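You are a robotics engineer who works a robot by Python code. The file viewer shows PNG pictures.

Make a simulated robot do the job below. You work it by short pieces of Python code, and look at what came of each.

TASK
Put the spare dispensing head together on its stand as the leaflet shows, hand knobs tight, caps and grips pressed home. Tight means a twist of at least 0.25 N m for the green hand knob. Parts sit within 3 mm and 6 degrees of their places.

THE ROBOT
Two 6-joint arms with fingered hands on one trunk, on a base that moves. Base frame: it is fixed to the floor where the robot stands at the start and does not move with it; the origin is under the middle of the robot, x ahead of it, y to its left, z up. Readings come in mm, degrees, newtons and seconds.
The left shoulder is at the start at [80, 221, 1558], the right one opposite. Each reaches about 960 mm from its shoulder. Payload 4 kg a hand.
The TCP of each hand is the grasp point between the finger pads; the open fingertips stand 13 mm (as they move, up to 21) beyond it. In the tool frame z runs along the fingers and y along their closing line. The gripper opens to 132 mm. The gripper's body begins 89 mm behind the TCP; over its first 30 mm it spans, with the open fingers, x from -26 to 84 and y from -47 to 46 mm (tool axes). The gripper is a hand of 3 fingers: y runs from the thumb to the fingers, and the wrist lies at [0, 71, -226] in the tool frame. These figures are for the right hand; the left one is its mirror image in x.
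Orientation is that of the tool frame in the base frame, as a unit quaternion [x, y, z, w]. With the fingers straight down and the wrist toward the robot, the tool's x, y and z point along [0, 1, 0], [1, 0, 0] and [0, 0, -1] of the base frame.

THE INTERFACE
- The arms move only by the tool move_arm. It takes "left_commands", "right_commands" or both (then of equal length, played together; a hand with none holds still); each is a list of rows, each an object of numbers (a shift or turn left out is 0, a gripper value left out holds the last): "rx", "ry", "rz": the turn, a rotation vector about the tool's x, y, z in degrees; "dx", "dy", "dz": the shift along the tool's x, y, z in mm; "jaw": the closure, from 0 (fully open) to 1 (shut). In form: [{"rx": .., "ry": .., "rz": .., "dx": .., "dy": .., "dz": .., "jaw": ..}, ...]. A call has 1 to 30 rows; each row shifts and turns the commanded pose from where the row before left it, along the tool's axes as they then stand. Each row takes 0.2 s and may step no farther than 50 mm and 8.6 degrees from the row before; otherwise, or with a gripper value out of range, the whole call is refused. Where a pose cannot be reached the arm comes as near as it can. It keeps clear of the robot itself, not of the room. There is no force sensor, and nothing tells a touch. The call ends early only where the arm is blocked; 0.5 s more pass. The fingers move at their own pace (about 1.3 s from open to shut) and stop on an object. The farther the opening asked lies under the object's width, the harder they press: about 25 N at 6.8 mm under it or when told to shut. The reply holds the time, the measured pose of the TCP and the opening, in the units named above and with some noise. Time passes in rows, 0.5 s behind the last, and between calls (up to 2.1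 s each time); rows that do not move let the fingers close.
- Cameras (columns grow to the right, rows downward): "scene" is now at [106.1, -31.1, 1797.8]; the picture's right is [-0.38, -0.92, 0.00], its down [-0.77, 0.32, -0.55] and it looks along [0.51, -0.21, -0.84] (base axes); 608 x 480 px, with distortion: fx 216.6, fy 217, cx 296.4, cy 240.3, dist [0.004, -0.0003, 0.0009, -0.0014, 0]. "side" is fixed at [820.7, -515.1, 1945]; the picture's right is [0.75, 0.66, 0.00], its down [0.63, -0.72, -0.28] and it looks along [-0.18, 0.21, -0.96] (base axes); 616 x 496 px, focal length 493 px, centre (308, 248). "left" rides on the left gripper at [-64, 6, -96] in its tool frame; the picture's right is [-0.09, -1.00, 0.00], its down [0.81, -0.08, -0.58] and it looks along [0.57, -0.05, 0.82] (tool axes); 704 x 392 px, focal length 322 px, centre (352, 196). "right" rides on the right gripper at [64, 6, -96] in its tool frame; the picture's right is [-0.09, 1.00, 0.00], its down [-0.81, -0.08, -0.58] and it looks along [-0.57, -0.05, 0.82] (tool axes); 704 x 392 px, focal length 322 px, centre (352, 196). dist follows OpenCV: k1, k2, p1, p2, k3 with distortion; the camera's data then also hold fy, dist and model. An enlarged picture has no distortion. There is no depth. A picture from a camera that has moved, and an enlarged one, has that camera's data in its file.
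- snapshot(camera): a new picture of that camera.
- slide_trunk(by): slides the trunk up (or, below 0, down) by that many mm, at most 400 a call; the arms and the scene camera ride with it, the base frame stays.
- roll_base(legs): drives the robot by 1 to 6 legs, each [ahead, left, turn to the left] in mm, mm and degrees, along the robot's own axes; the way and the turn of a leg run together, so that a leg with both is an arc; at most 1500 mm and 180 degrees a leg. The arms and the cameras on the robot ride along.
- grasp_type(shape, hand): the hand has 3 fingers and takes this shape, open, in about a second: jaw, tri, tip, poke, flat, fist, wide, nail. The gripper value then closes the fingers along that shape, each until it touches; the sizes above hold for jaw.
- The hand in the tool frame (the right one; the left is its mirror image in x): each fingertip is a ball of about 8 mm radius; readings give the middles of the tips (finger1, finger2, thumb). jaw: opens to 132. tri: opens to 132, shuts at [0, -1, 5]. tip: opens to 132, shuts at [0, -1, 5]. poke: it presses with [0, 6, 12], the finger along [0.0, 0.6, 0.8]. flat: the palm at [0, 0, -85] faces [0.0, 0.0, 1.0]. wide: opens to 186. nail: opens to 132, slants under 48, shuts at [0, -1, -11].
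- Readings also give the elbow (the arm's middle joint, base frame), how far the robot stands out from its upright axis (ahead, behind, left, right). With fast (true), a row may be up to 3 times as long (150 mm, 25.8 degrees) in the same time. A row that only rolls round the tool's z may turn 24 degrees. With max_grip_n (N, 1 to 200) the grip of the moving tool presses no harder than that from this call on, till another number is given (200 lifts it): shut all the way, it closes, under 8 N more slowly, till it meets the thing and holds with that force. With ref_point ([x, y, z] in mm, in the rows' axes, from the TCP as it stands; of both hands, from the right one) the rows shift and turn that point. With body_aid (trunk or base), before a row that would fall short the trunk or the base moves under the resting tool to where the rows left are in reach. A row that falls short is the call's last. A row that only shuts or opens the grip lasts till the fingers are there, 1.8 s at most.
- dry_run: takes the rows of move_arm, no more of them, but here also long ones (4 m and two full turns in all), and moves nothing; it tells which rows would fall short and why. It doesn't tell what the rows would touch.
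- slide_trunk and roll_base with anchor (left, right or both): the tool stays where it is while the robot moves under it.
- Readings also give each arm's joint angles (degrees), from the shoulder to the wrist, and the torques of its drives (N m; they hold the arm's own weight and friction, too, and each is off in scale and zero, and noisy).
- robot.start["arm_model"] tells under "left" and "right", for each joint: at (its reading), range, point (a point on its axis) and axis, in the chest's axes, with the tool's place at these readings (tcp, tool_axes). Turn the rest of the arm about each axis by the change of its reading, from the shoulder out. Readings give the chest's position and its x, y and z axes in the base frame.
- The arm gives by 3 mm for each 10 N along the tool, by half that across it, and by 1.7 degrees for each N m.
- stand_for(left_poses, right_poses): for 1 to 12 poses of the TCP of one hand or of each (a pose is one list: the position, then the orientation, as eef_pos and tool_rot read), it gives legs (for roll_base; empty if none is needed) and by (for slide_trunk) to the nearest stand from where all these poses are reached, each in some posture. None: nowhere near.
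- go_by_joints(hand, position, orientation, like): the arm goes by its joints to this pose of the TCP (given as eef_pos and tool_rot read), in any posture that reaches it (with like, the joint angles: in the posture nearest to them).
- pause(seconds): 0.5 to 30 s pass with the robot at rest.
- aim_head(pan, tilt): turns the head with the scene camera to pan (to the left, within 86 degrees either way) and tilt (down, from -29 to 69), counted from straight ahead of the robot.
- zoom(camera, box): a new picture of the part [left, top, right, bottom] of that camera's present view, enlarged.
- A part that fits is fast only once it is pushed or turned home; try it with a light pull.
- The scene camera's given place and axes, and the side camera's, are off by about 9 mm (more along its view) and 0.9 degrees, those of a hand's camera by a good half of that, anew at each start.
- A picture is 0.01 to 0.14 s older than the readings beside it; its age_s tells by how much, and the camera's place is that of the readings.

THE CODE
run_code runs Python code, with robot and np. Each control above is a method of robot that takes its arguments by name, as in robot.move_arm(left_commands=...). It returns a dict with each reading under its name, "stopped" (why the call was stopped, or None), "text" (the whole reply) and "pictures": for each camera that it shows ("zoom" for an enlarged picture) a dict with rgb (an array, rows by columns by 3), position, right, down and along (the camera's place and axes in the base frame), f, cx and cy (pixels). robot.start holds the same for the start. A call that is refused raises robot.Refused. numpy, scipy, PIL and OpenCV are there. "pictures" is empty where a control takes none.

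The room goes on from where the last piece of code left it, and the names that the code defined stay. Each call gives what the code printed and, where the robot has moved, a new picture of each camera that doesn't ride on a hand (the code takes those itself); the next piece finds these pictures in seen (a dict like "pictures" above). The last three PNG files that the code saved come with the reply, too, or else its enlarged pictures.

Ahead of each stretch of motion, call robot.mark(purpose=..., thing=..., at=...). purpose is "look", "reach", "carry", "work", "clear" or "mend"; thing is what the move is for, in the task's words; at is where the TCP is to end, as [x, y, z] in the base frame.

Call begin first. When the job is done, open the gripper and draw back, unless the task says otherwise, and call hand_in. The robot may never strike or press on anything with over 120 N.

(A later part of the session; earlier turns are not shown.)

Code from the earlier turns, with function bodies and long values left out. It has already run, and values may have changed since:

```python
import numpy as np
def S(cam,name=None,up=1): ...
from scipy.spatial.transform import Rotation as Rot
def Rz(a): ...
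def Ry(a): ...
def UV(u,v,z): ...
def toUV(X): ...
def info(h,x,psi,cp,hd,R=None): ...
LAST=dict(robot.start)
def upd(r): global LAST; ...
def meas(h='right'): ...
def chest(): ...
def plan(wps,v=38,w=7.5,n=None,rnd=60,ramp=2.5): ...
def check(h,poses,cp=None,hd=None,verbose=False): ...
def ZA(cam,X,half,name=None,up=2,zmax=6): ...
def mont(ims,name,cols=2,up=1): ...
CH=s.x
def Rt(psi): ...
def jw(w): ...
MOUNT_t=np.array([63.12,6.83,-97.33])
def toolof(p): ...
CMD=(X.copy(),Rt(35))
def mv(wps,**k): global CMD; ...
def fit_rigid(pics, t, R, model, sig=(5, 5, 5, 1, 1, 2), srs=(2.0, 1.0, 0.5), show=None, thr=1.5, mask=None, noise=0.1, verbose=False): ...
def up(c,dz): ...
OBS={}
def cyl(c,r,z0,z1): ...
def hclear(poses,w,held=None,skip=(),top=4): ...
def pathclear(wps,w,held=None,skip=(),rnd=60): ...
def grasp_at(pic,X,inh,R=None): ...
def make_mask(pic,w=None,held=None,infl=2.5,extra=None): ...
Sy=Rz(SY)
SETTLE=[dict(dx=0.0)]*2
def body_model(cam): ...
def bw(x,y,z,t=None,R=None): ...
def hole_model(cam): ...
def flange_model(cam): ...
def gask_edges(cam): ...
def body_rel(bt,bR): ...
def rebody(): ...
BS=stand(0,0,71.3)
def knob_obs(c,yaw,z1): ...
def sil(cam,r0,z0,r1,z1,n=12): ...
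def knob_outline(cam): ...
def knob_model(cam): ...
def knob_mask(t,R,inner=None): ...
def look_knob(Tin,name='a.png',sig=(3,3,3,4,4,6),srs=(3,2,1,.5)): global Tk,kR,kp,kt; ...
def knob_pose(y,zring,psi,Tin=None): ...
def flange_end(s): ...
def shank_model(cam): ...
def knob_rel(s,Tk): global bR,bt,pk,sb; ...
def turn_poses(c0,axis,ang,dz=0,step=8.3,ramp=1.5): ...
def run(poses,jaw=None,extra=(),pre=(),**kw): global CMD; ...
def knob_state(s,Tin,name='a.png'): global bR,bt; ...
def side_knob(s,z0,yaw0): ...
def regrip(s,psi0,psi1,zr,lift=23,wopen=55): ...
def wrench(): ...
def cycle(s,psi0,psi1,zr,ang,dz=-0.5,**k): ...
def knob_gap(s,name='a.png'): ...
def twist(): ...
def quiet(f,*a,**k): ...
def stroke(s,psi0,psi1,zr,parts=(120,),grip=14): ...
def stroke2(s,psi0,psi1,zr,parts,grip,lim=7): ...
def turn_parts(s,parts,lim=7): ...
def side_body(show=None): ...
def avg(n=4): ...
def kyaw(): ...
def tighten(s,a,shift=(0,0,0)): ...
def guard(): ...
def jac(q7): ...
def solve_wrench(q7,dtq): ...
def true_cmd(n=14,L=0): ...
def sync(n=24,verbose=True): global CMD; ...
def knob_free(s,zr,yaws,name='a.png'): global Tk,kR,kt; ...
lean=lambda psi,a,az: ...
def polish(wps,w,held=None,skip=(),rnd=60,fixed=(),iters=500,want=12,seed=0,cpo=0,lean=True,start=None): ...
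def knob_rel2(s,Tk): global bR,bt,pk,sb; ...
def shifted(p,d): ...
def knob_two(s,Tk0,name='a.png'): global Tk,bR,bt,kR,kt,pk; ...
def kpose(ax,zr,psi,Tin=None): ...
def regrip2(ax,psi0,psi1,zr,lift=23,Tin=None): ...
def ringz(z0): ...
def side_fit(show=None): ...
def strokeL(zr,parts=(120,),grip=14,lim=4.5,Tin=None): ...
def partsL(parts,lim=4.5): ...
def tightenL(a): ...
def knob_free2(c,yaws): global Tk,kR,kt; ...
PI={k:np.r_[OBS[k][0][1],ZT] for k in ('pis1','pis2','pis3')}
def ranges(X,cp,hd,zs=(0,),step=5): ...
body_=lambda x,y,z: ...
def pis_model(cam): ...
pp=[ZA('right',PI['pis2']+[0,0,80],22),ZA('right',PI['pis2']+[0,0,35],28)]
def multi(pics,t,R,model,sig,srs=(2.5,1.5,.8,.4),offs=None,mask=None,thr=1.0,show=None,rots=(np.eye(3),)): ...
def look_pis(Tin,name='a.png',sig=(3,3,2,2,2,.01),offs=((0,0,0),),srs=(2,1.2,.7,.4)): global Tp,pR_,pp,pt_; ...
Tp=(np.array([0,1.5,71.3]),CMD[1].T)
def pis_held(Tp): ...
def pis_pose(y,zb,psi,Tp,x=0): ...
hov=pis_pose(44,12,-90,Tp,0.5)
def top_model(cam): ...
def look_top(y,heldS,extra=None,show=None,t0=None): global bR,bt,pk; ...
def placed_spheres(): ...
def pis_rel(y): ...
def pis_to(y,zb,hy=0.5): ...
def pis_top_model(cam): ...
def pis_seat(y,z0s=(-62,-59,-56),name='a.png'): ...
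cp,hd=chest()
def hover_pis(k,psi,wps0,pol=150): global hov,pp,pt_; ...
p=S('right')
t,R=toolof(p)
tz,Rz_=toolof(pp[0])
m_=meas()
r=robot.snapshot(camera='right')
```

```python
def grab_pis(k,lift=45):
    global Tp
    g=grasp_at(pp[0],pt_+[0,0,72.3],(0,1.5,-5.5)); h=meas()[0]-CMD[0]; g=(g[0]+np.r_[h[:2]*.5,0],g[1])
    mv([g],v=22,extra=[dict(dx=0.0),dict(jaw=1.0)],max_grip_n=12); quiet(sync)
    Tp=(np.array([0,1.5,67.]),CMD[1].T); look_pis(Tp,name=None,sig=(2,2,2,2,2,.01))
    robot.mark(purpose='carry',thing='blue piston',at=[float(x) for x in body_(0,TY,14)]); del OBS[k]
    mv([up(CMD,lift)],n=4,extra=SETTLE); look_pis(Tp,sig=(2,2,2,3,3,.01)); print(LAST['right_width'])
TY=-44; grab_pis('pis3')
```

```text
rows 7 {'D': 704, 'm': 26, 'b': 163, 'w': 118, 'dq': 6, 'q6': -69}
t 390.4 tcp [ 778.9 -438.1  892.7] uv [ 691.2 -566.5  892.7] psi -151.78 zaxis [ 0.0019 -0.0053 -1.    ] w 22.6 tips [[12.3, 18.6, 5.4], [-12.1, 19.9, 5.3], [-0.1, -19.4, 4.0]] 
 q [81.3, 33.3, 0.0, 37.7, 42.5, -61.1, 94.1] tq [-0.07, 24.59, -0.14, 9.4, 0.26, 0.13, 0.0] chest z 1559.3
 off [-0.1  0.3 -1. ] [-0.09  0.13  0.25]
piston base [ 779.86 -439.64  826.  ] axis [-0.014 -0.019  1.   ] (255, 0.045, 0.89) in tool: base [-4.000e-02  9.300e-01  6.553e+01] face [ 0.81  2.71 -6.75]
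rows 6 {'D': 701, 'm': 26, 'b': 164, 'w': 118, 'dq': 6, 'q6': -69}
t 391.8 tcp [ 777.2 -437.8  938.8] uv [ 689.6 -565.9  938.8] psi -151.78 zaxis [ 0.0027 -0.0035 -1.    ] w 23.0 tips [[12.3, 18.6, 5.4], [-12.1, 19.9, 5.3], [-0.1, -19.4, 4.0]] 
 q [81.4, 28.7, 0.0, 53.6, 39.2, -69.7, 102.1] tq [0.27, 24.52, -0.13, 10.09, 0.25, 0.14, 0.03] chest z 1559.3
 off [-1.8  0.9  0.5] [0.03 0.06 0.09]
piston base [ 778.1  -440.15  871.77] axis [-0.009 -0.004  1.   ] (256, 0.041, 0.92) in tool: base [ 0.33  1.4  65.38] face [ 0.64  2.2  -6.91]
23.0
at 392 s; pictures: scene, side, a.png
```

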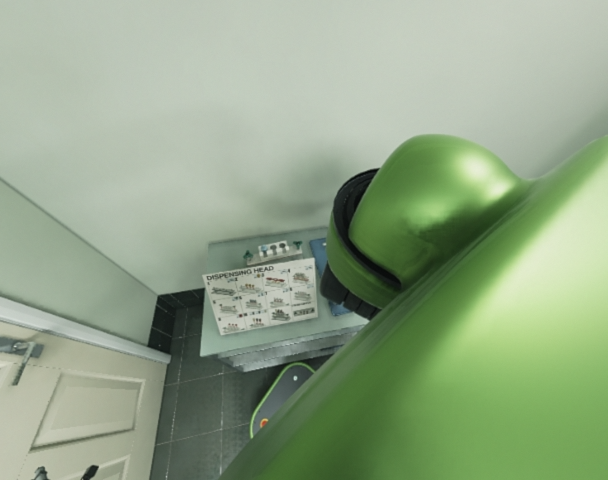

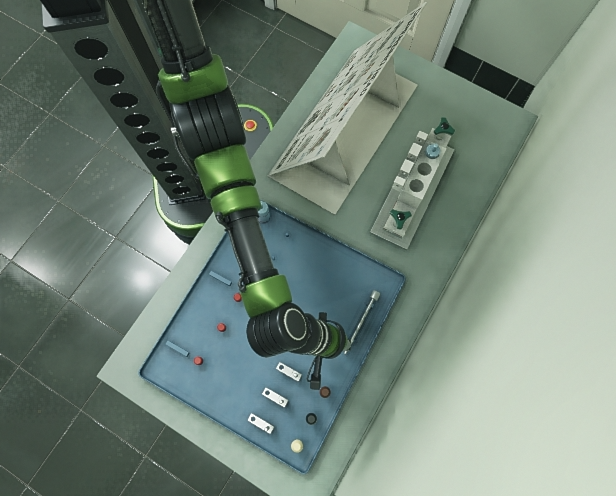

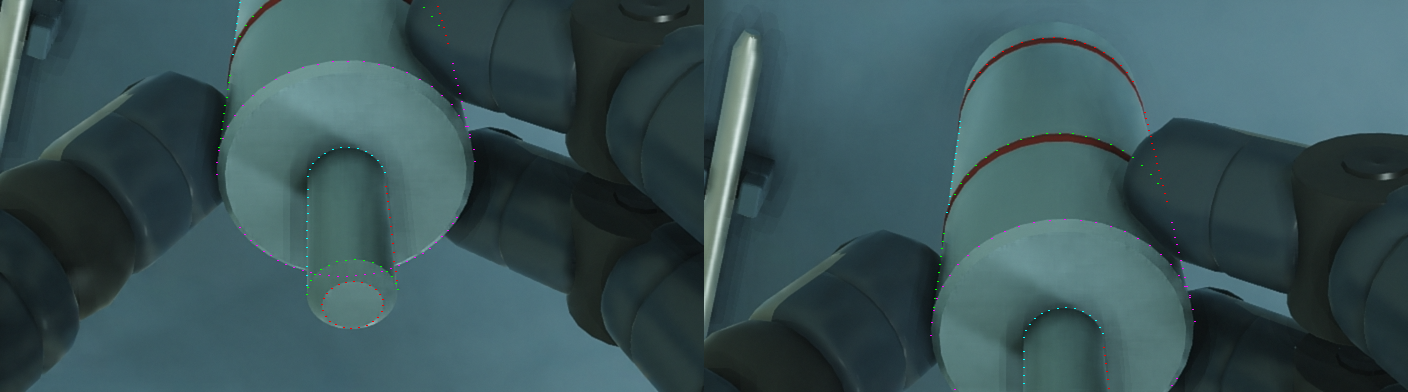

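```python
quiet(sync,40)
hov=pis_pose(-44.3,10,-88,Tp,2.3)
wps=[(UV(690,-470,1010),Rt(-138)),(UV(695,-290,1036),Rt(-105)),(UV(697,-200,1034),Rt(-92)),hov]
wps=polish(wps,24,held=pis_held(Tp),iters=250,want=13); print(pathclear(wps,24,held=pis_held(Tp)))
mv(wps,v=36,extra=SETTLE); sync(); d=pis_rel(-44)
```

```text
polish viol 0.0 [([688.0, -433.0, 1008.0], -112, 0), ([697.0, -284.0, 1032.0], -107, 0), ([694.0, -199.0, 1031.0], -92, 0), ([693.0, -164.0, 1022.0], -88, 1)]
[('body', 2.0), ('knobR', 18.4), ('tray', 37.4), ('pin', 43.5)]
rows 17 {'D': 674, 'm': 15, 'b': 65, 'w': 77, 'dq': 6, 'q6': -100}
t 395.5 tcp [ 708.9  -40.9 1022.4] uv [ 691.1 -163.1 1022.4] psi -88.27 zaxis [ 0.005  -0.0095 -0.9999] w 22.4 tips [[12.3, 18.6, 5.4], [-12.1, 19.9, 5.3], [-0.1, -19.4, 4.0]] 
 q [39.7, 17.0, 0.0, 85.7, 40.1, -99.5, 98.4] tq [0.01, 19.75, -0.08, 9.57, 0.33, 0.24, -0.01] chest z 1560.6
 off [-1.6  0.2 -0.1] [ 0.02  0.08 -0.27]
sync n 24 rms 0.97 drift [0.43 0.51 0.28] [ 0.15 -0.   -0.01] meas-cmd [-1.98 -0.28 -0.37 -0.13  0.09 -0.26]
piston base [710.67 -40.36 957.35] axis [ 0.006 -0.007  1.   ] (245, 0.058, 0.87) in tool: base [ 0.19  0.85 65.58] face [ 0.49  2.21 -6.71]
body [4.47 0.66 1.35] [14.25 -0.1   0.28] (392, 0.067, 0.91)
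piston base over bore [-2.39  1.86  8.78] axis [-9.0e-04 -9.9e-03  1.0e+00]
at 396 s; pictures: scene, side, a.png
```

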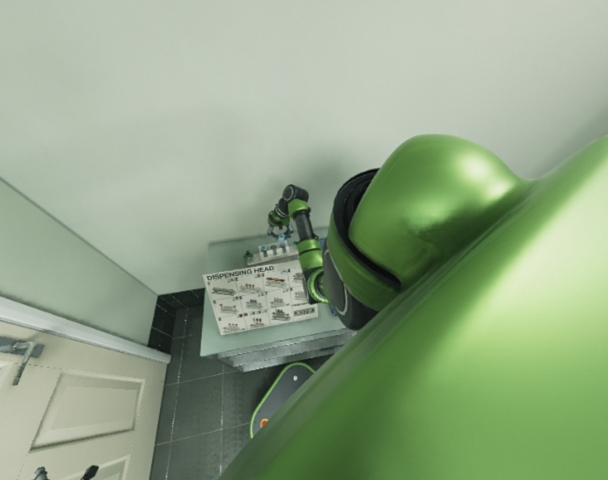

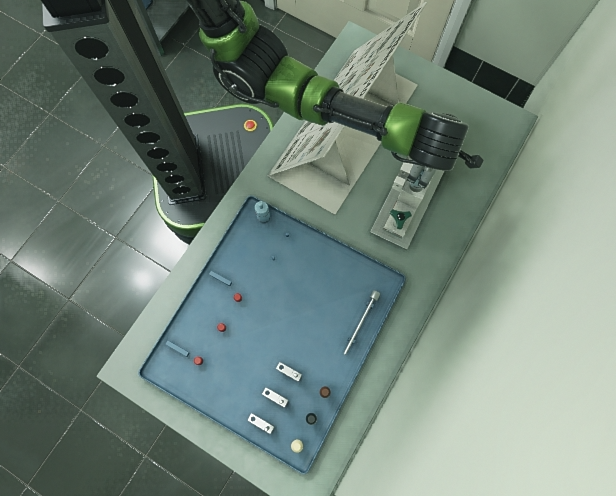

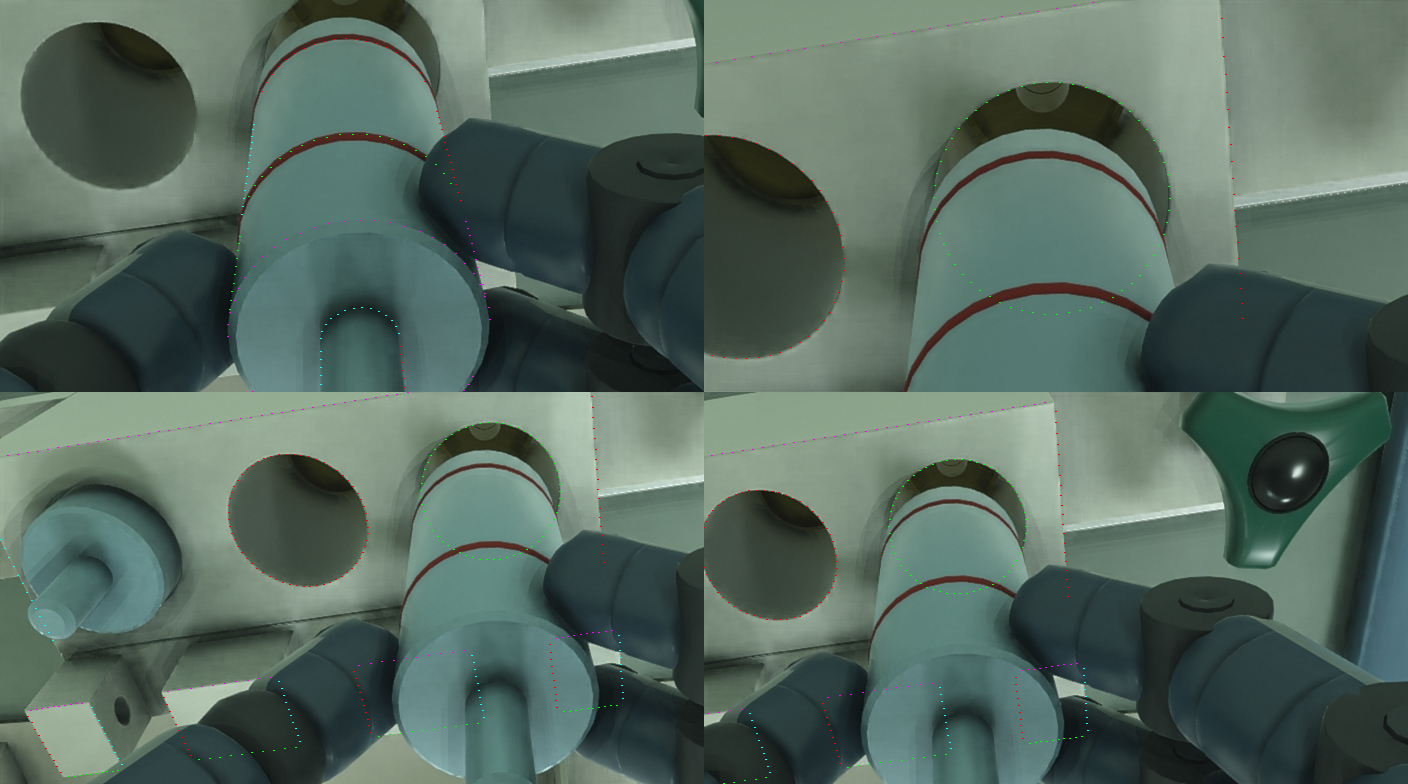

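```python
c=pis_to(-44,2.5); print((c[0]-CMD[0]).round(2)); mv([c],n=2,extra=SETTLE); tq_free=np.array(LAST['right_joint torques'])
d=pis_rel(-44)
```

```text
[ 1.69 -0.69 -6.3 ]
rows 4 {'D': 587, 'm': 16, 'b': 64, 'w': 77, 'dq': 1, 'q6': -99}
t 396.4 tcp [ 712.   -42.4 1015.6] uv [ 693.9 -165.2 1015.6] psi -88.39 zaxis [ 0.0078 -0.0173 -0.9998] w 22.4 tips [[12.3, 18.6, 5.4], [-12.1, 19.9, 5.3], [-0.1, -19.4, 4.0]] 
 q [39.5, 17.1, 0.0, 84.6, 39.3, -98.5, 97.6] tq [-0.15, 20.04, -0.07, 9.94, 0.25, 0.22, -0.04] chest z 1560.6
 off [-0.6 -1.1 -0.9] [-0.01  0.02 -0.38]
piston base [713.43 -39.33 950.92] axis [-0.002  0.001  1.   ] (242, 0.066, 0.87) in tool: base [ 0.14  0.85 65.54] face [ 0.53  2.19 -6.75]
body [4.59 2.33 1.4 ] [14.41  0.04  0.42] (306, 0.06, 0.89)
piston base over bore [0.33 0.52 2.42] axis [-0.0087  0.0019  1.    ]
at 396 s; pictures: scene, side, a.png
```

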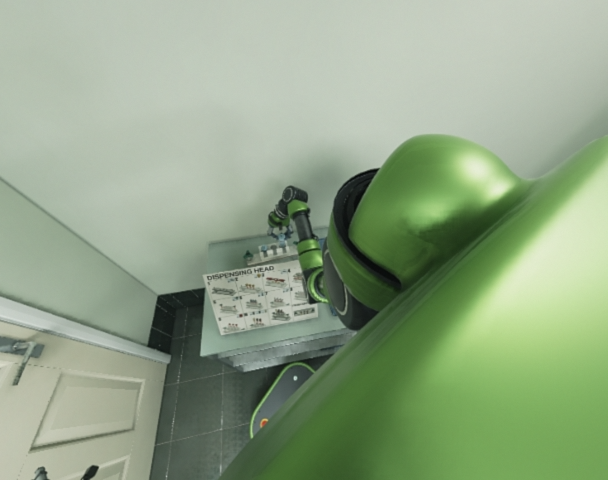

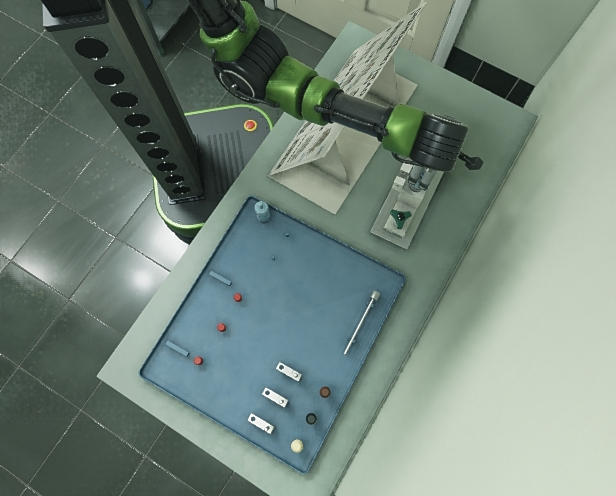

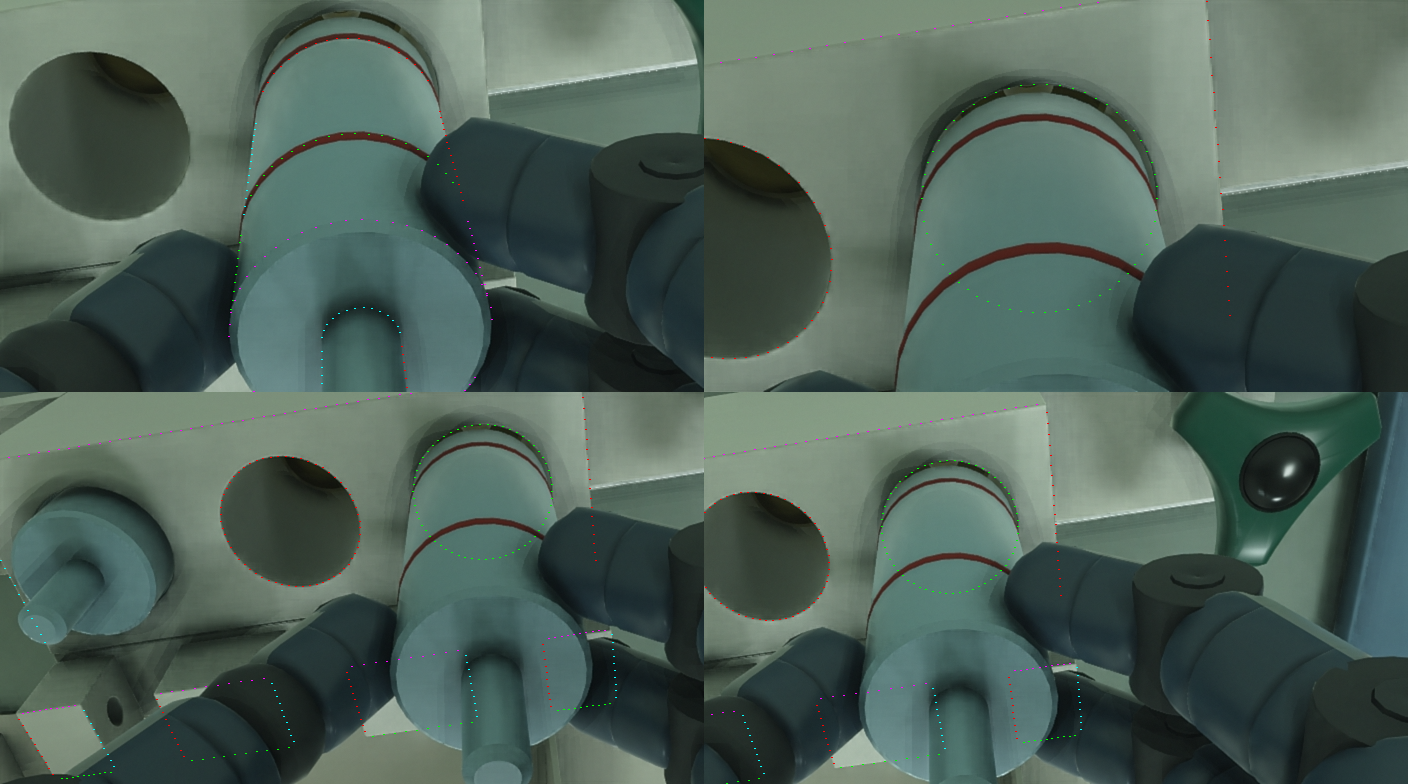

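```python
c=(CMD[0]+Sy@[-0.2,-0.4,-51],CMD[1]); print(hclear([c],23,top=3),hclear([c],34,top=3))
mv([c],n=9,ramp=3,extra=SETTLE); print(LAST['right_width'],solve_wrench(LAST['right_joint angles'],np.array(LAST['right_joint torques'])-tq_free)[0])
g=ZA('right',body_(0,-44,16),30); t,R=toolof(g); sh=[]
t_,R_,m=multi([g],t+R@Tp[0],R@Tp[1],pis_top_model,(1,1,3,1,1,.01),offs=[(0,0,0),(0,0,3),(0,0,-5),(0,0,-10)],mask=make_mask(g,infl=2),show=sh,thr=.7); print((R.T@(t_-t)).round(2),m)
mont([sh[0],S('right')],'a.png',2,1)
```

```text
[('body', 5.1), ('pL', 26.8), ('knobR', 33.1)] [('body', 5.2), ('pL', 24.9), ('knobR', 29.8)]
rows 11 {'D': 616, 'm': 17, 'b': 50, 'w': 77, 'dq': 1, 'q6': -98}
t 398.8 tcp [712.4 -41.1 965.7] uv [ 694.5 -163.9  965.7] psi -88.16 zaxis [ 0.0084 -0.0232 -0.9997] w 20.1 tips [[12.8, 15.8, 3.9], [-12.8, 16.7, 4.8], [-0.1, -17.5, 4.3]] 
 q [39.5, 17.1, 0.0, 76.1, 38.8, -91.9, 92.2] tq [-0.5, 19.81, -0.15, 9.79, 0.43, 0.18, -0.03] chest z 1560.6
 off [-0.1  0.7  0.2] [-0.36 -0.02 -0.15]
20.1 [-0.19 -0.81  0.21  0.    0.   -0.01]
[ 4.33  1.06 66.4 ] (89, 0.084, 0.82)
at 399 s; pictures: scene, side, a.png
```

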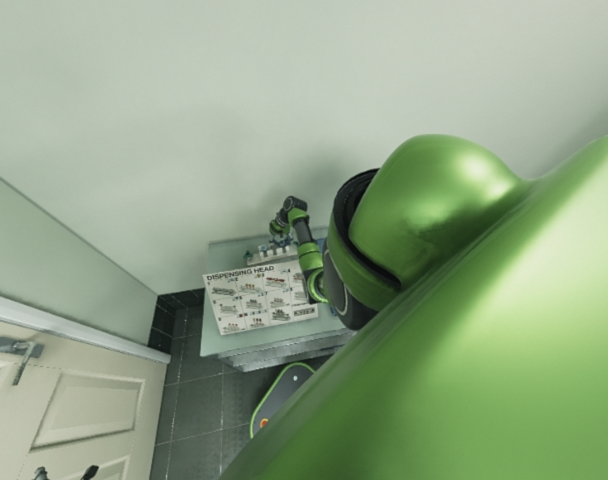

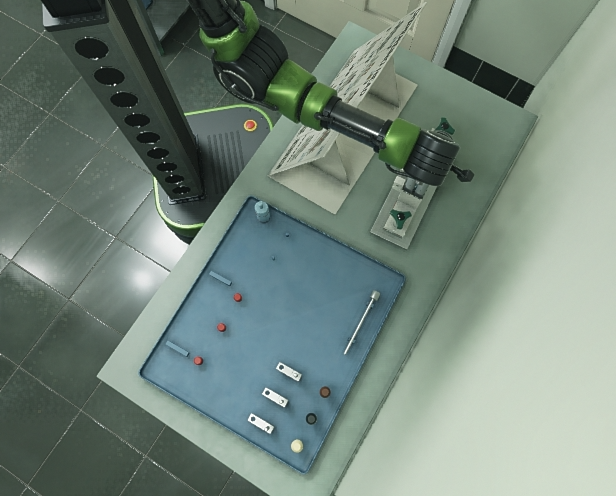

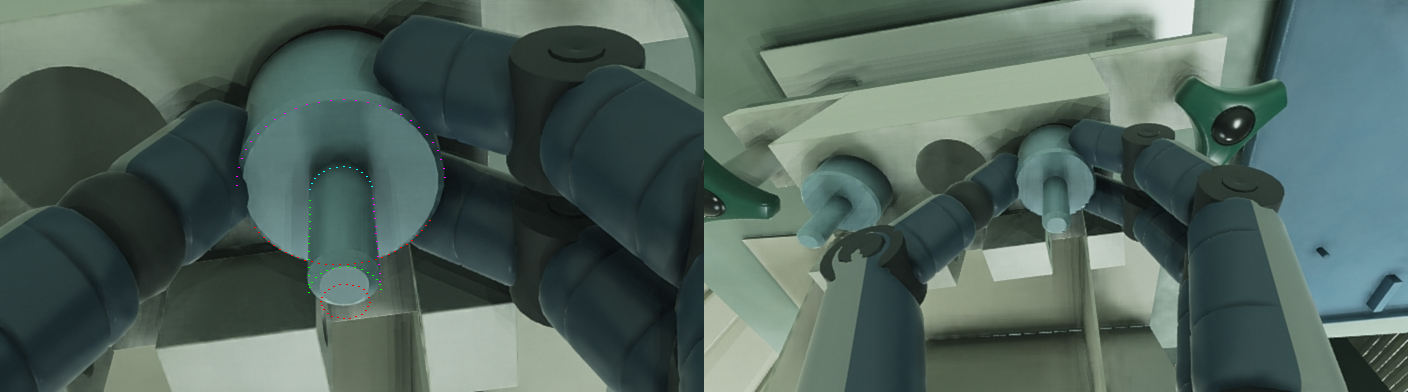

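```python
robot.mark(purpose='clear',thing='second blue piston',at=[float(x) for x in CMD[0]+[0,0,45]])
upd(robot.move_arm(right_commands=[dict(jaw=jw(36)),dict(dx=0.0)])); sync(40)
PLACED=[44,-44]; OBS['pR']=[cyl(body_(0,-44,0),15,BS[2],BS[2]+14),cyl(body_(0,-44,0),4.5,BS[2],BS[2]+36)]
look_top(-44,None,placed_spheres()); d=pis_seat(-44,name='b.png')
hov=(np.r_[PI['pis1'][:2]+[3,-1],940],Rt(-120))
wps=polish([(CMD[0]+[0,0,52],CMD[1]),(UV(660,-310,1005),Rt(-104)),(UV(530,-385,975),Rt(-116)),hov],42,iters=200,want=14,fixed=(0,),rnd=45); print(pathclear(wps,40,rnd=45)); mv(wps,rnd=45,dry=True)
```

```text
sync n 40 rms 0.97 drift [-0.31 -0.42  0.16] [-0.08 -0.    0.02] meas-cmd [ 0.33  0.87  0.27 -0.03 -0.1  -0.17]
body [ 5.27  0.36 -0.06] [14.14  0.05  0.11] (340, 0.062, 0.91)
hand: piston base [  0.55  -0.44 -59.59] top face 12.71 (118, 0.046, 0.85)
polish viol 20.2 [([694.0, -165.0, 1018.0], -88, 1), ([654.0, -238.0, 1010.0], -110, 0), ([505.0, -360.0, 980.0], -115, 0), ([420.0, -369.0, 940.0], -120, 0)]
[('pR', 4.6), ('body', 5.4), ('pis1', 16.5), ('pL', 24.1)]
rows 14 {'D': 611, 'm': 14, 'b': 17, 'w': 77, 'dq': 7, 'q6': -101}
every row is in reach
at 400 s; pictures: scene, side, b.png
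```

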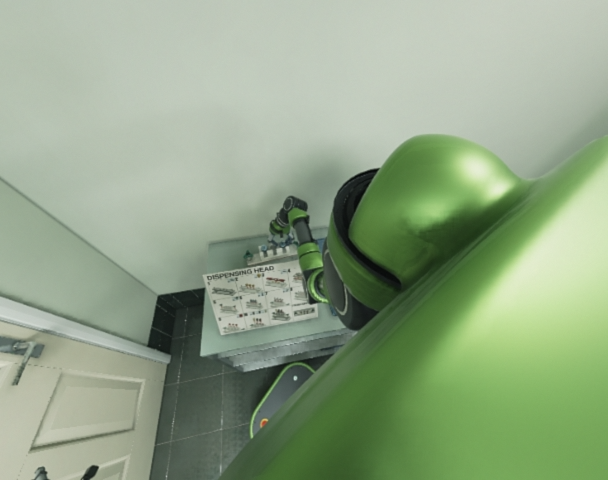

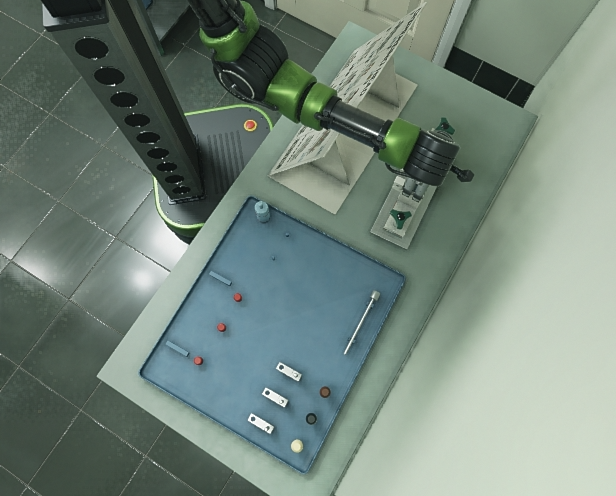

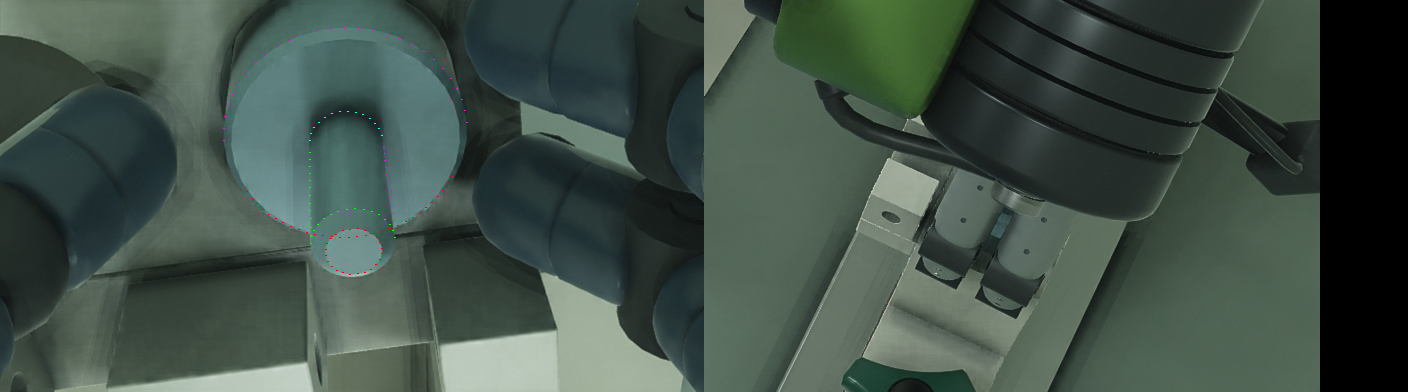

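```python
w0=[(CMD[0]+[0,0,58],CMD[1]),(UV(655,-280,1008),Rt(-104)),(UV(520,-375,978),Rt(-116))]
hov=(np.r_[PI['pis1'][:2]+[2,-1],940],Rt(-120)); rows=mv(w0+[hov],rnd=45,dry=True); print(pathclear(w0+[hov],40,rnd=45))
hover_pis('pis1',-120,w0,pol=0)
```

```text
rows 14 {'D': 611, 'm': 13, 'b': 39, 'w': 77, 'dq': 6, 'q6': -102}
every row is in reach
[('pR', 4.6), ('body', 5.4), ('pis1', 16.9), ('pL', 24.1)]
polish viol 18.0 [([694.0, -165.0, 1024.0], -88, 1), ([655.0, -280.0, 1008.0], -104, 0), ([520.0, -375.0, 978.0], -116, 0), ([420.0, -369.0, 940.0], -120, 0)]
[('body', 5.4), ('pR', 5.6), ('pis1', 17.7), ('pL', 23.8)]
rows 16 {'D': 611, 'm': 13, 'b': 39, 'w': 77, 'dq': 6, 'q6': -102}
t 404.4 tcp [ 476.7 -290.   940.3] uv [ 419.2 -368.2  940.3] psi -120.15 zaxis [ 2.e-03 -4.e-04 -1.e+00] w 44.2 tips [[12.1, 30.1, 6.4], [-12.0, 30.1, 4.4], [0.2, -30.9, 3.5]] 
 q [86.8, -19.6, 0.0, 111.2, 39.3, -100.7, 79.4] tq [-0.01, 3.65, -0.11, 9.23, 0.24, 0.09, 0.01] chest z 1559.2
 off [-0.4  0.4  0.3] [-0.02 -0.11 -0.15]
sync n 24 rms 0.96 drift [-0.04  0.38 -0.16] [-0.02 -0.17 -0.12] meas-cmd [-0.32  0.02  0.46  0.    0.06 -0.03]
piston [ 478.87 -291.07  827.01] (368, 0.038, 0.92) face in tool [ 1.58  1.62 39.33]
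at 404 s; pictures: scene, side, a.png
```

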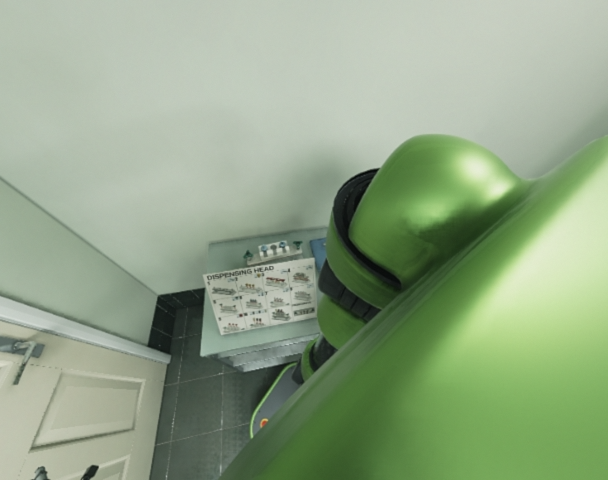

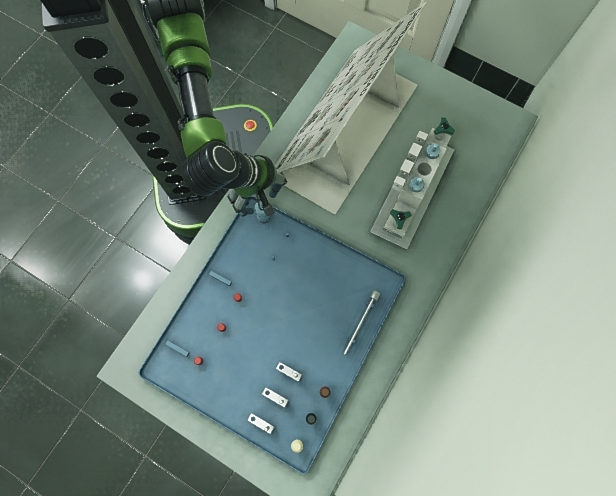

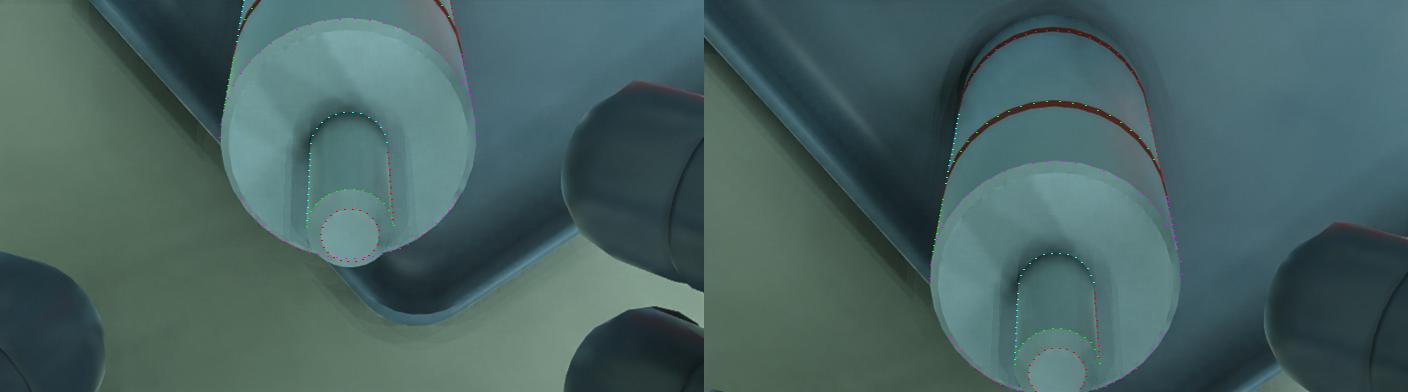

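```python
TY=0; grab_pis('pis1',lift=40); quiet(sync,40)
for psi in (-75,-88,-100,-110,-120,-130,-140):
    res=[]
    for zb in np.arange(-20,-55,-1):
        c=pis_pose(0,zb,psi,Tp)
        if min(hclear([c],23,top=1)[0][1],hclear([c],33,top=1)[0][1])<3: break
    print(psi,zb,hclear([c],33,top=2),check('right',[c,pis_pose(0,10,psi,Tp),pis_pose(0,45,psi,Tp)]))
```

```text
rows 7 {'D': 508, 'm': 15, 'b': 45, 'w': 363, 'dq': 3, 'q6': -100}
t 407.4 tcp [ 478.  -289.4  895.1] uv [ 420.6 -367.9  895.1] psi -120.15 zaxis [ 2.e-03 -4.e-04 -1.e+00] w 23.5 tips [[12.1, 17.7, 5.2], [-11.3, 19.9, 3.8], [-0.2, -18.9, 2.6]] 
 q [86.8, -18.3, 0.0, 102.8, 38.6, -95.2, 75.0] tq [-0.26, 3.41, -0.14, 9.74, 0.29, -0.04, 0.02] chest z 1559.2
 off [-0.4  1.3  0.1] [ 0.    0.06 -0.03]
piston base [ 480.08 -288.66  826.63] axis [-0.006 -0.021  1.   ] (253, 0.035, 0.91) in tool: base [-0.34  0.63 68.15] face [-0.03  2.26 -4.13]
rows 6 {'D': 504, 'm': 15, 'b': 46, 'w': 363, 'dq': 3, 'q6': -100}
t 408.8 tcp [ 477.7 -291.7  935.6] uv [ 419.9 -370.1  935.6] psi -120.15 zaxis [ 2.e-03 -4.e-04 -1.e+00] w 23.0 tips [[12.1, 17.7, 5.2], [-11.3, 19.9, 3.8], [-0.2, -18.9, 2.6]] 
 q [87.1, -19.0, 0.0, 109.9, 39.2, -100.4, 78.8] tq [-0.02, 4.06, -0.04, 9.96, 0.31, -0.05, 0.03] chest z 1559.2
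 off [-0.4 -1.   0.7] [-0.11  0.07 -0.08]
piston base [ 479.63 -289.27  865.26] axis [-0.017 -0.027  0.999] (252, 0.037, 0.87) in tool: base [ 2.000e-02 -1.100e-01  6.833e+01] face [-0.15  2.09 -3.94]
23.0
-75 -31 [('pR', 2.4), ('pL', 2.6)] {'D': 615, 'm': 7, 'b': 54, 'w': 85, 'dq': 6, 'q6': -108}
-88 -28 [('pL', 2.8), ('pR', 7.1)] {'D': 602, 'm': 14, 'b': 57, 'w': 83, 'dq': 6, 'q6': -101}
-100 -29 [('pR', 2.8), ('pL', 4.6)] {'D': 592, 'm': 21, 'b': 59, 'w': 84, 'dq': 6, 'q6': -94}
-110 -28 [('pR', 2.7), ('body', 6.2)] {'D': 583, 'm': 26, 'b': 59, 'w': 87, 'dq': 6, 'q6': -89}
-120 -30 [('pR', 2.9), ('body', 3.7)] {'D': 577, 'm': 31, 'b': 58, 'w': 93, 'dq': 6, 'q6': -84}
-130 -31 [('body', 2.5), ('pR', 6.0)] {'D': 572, 'm': 29, 'b': 57, 'w': 100, 'dq': 6, 'q6': -80}
-140 -31 [('body', 2.5), ('pR', 10.5)] {'D': 567, 'm': 19, 'b': 58, 'w': 108, 'dq': 6, 'q6': -77}
at 409 s; pictures: scene, side, a.png
```

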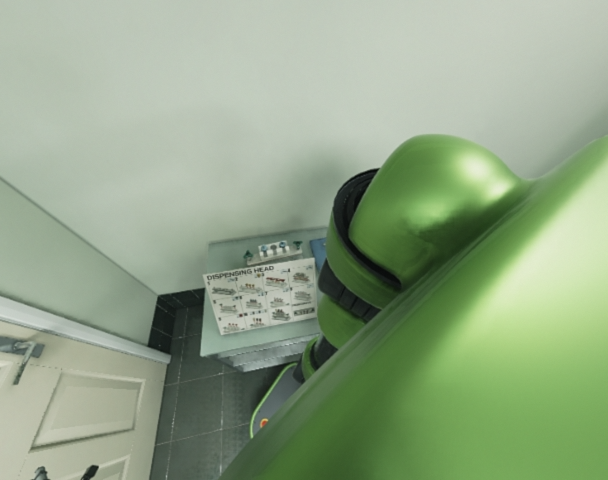

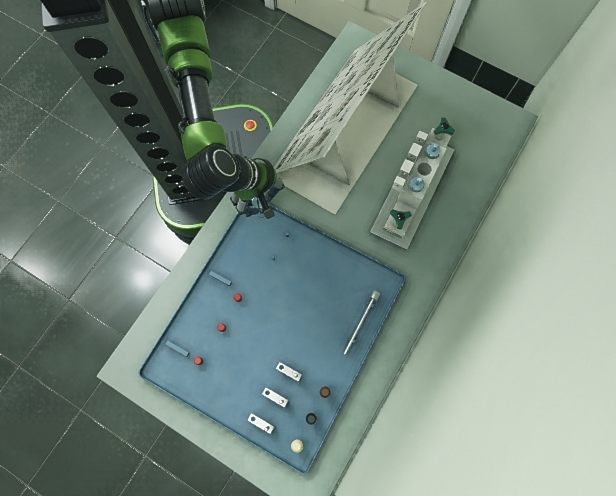

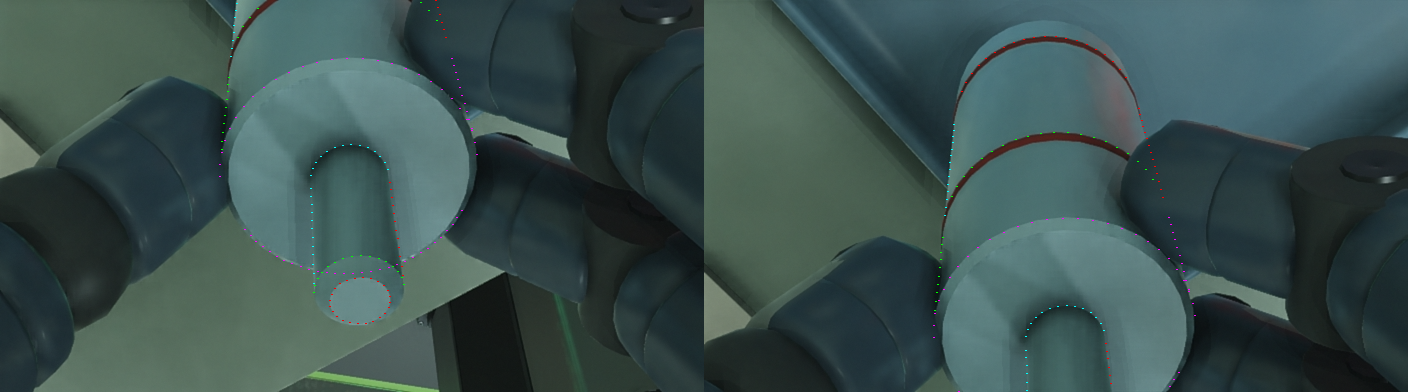

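```python
hov=pis_pose(-0.3,10,-125,Tp,2.6)
wps=[(UV(520,-385,1005),Rt(-121)),(UV(670,-280,1062),Rt(-123)),(UV(700,-135,1070),hov[1]),hov]
wps=polish(wps,24,held=pis_held(Tp),iters=200,want=12,rnd=40); print(pathclear(wps,24,held=pis_held(Tp),rnd=40)); rows=mv(wps,rnd=40,dry=True)
if check('right',plan([CMD]+wps,36,7.5,None,40,2.5))['b']>15:
    mv(wps,v=36,rnd=40,extra=SETTLE); sync(); d=pis_rel(0)
```

```text
polish viol 0.0 [([511.0, -348.0, 1004.0], -120, 0), ([627.0, -204.0, 1061.0], -124, 2), ([691.0, -135.0, 1068.0], -125, 2), ([692.0, -120.0, 1025.0], -125, 2)]
[('body', 2.0), ('pR', 12.1), ('pL', 13.6), ('tray', 31.3)]
rows 14 {'D': 553, 'm': 15, 'b': 22, 'w': 93, 'dq': 7, 'q6': -100}
every row is in reach
rows 17 {'D': 553, 'm': 15, 'b': 22, 'w': 93, 'dq': 6, 'q6': -100}
t 412.9 tcp [ 7.0180e+02 -5.0000e-01  1.0273e+03] uv [ 691.1 -122.1 1027.3] psi -124.94 zaxis [-0.0171 -0.031  -0.9994] w 22.9 tips [[12.1, 17.7, 5.2], [-11.3, 19.9, 3.8], [-0.2, -18.9, 2.6]] 
 q [32.3, 12.1, 0.0, 93.4, 27.0, -78.2, 135.3] tq [0.24, 17.76, -0.11, 10.51, 0.16, 0.42, -0.01] chest z 1559.6
 off [-0.2 -1.9  1.9] [-0.26  0.13  0.06]
sync n 24 rms 0.99 drift [ 0.1  -0.05 -0.71] [-0.03  0.06 -0.08] meas-cmd [-0.25 -1.83  2.58 -0.23  0.07  0.14]
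piston base [ 7.0221e+02 -2.6000e-01  9.5818e+02] axis [-0.001  0.001  1.   ] (232, 0.043, 0.89) in tool: base [ 0.21 -0.08 68.48] face [-0.04  2.15 -3.79]
body [ 4.71 -0.23  0.62] [14.17  0.38  0.13] (260, 0.072, 0.89)
piston base over bore [-0.94 -0.22 10.42] axis [-0.0033  0.0078  1.    ]
at 413 s; pictures: scene, side, a.png
```

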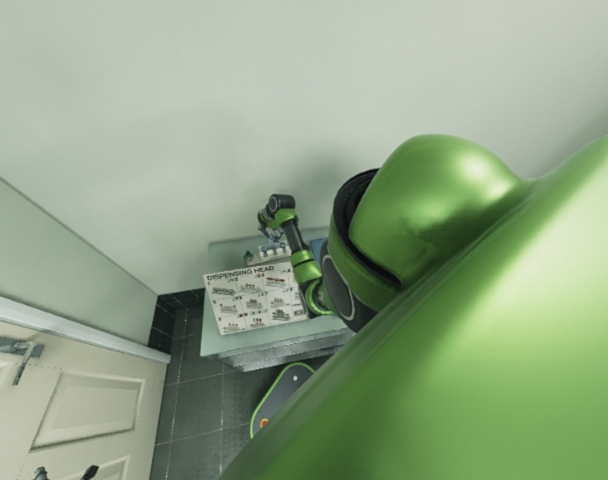

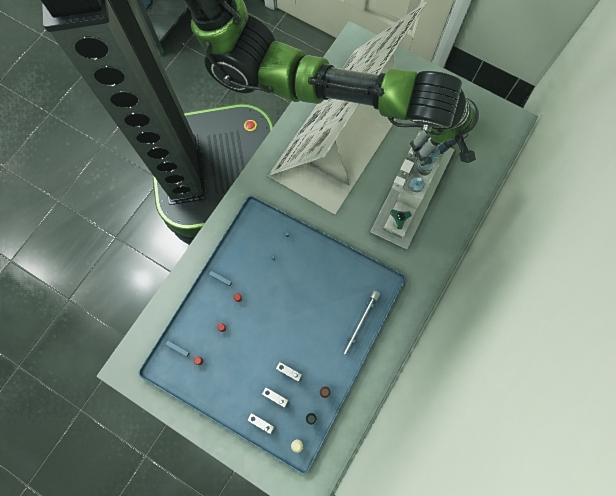

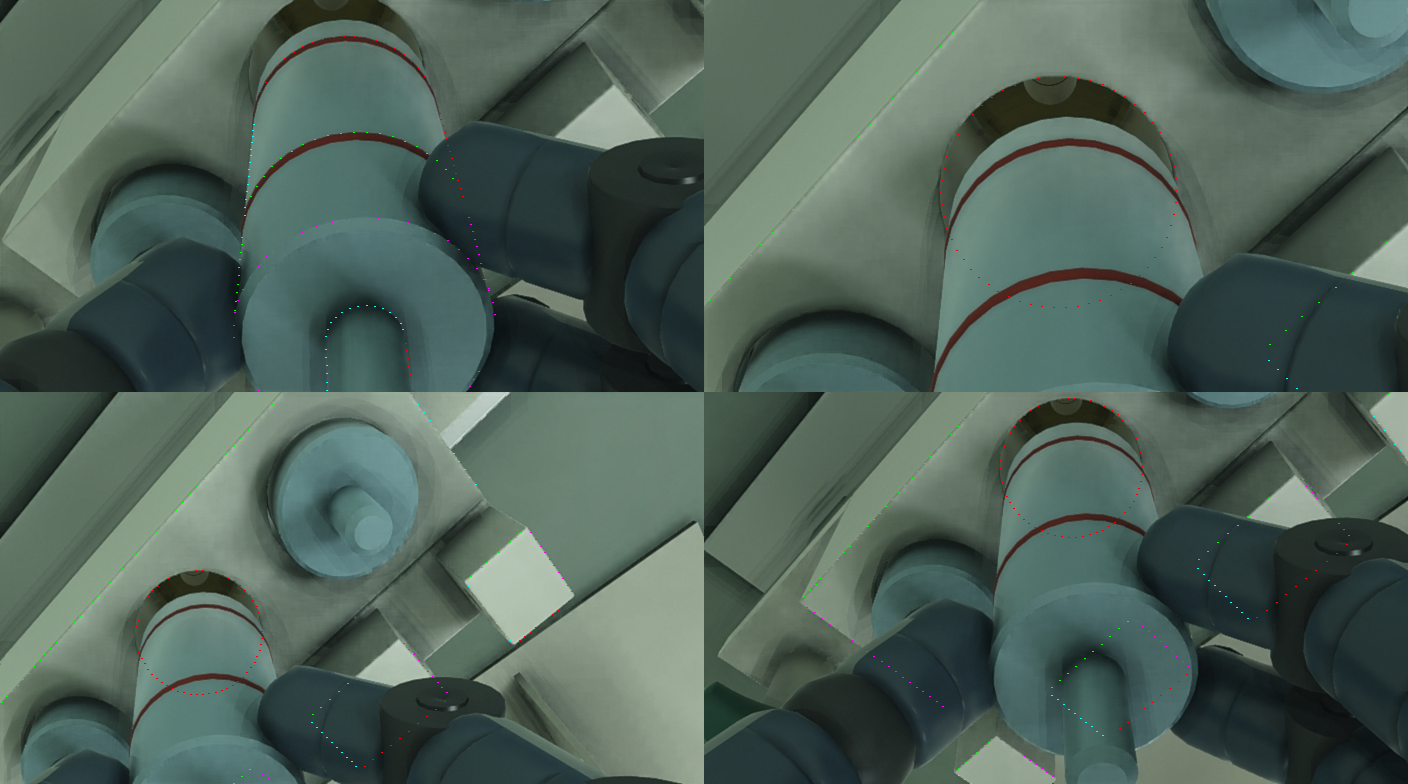

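```python
bR=Rz(14.3); c=pis_to(0,3.0); print((c[0]-CMD[0]).round(2)); mv([c],n=2,extra=SETTLE); tq_free=np.array(LAST['right_joint torques'])
d=pis_rel(0)
if np.hypot(d[0],d[1])<1.1:
    c=(CMD[0]+Sy@[-.6*d[0],-.6*d[1],-29-d[2]],CMD[1]); print(hclear([c],33,top=3))
    mv([c],n=7,ramp=3,extra=SETTLE); print(LAST['right_width'],solve_wrench(LAST['right_joint angles'],np.array(LAST['right_joint torques'])-tq_free)[0])
    mont([ZA('right',body_(0,0,25),35),S('right')],'b.png',2,1)
```

```text
[ 0.78 -0.47 -7.42]
rows 4 {'D': 557, 'm': 37, 'b': 74, 'w': 92, 'dq': 1, 'q6': -77}
t 414.0 tcp [ 702.7    0.  1019.1] uv [ 692.1 -121.8 1019.1] psi -124.94 zaxis [-0.0171 -0.031  -0.9994] w 22.4 tips [[11.7, 17.3, 5.5], [-11.3, 19.9, 3.8], [0.5, -19.1, 3.2]] 
 q [32.4, 12.0, 0.0, 92.1, 27.2, -76.9, 134.6] tq [-0.32, 17.22, -0.08, 11.1, 0.09, 0.47, 0.05] chest z 1559.6
 off [-0.1 -0.9  1.8] [-0.29 -0.01  0.14]
piston base [ 7.0280e+02 -2.4000e-01  9.4964e+02] axis [0.01  0.005 1.   ] (235, 0.081, 0.86) in tool: base [-1.60e-01 -1.00e-02  6.82e+01] face [ 0.13  1.58 -4.09]
body [ 5.22 -0.25  0.65] [14.14  0.54  0.1 ] (231, 0.065, 0.89)
piston base over bore [-0.85 -0.37  1.85] axis [0.0092 0.0118 0.9999]
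[('pR', 3.0), ('body', 5.5), ('pL', 18.0)]
rows 9 {'D': 576, 'm': 38, 'b': 59, 'w': 92, 'dq': 1, 'q6': -76}
t 416.1 tcp [703.6   1.2 986.1] uv [ 693.2 -120.8  986.1] psi -124.94 zaxis [-0.0171 -0.031  -0.9994] w 20.2 tips [[12.3, 13.3, 3.8], [-11.8, 17.0, 3.7], [0.2, -16.0, 3.3]] 
 q [32.3, 11.9, 0.0, 86.9, 27.8, -72.2, 132.1] tq [-0.41, 18.3, -0.07, 11.01, 0.25, 0.45, 0.04] chest z 1559.6
 off [ 0.3  0.  -0.4] [-0.29 -0.01  0.14]
20.2 [-0.29 -0.33 -0.51  0.   -0.01 -0.06]
at 416 s; pictures: scene, side, a.png, b.png
```

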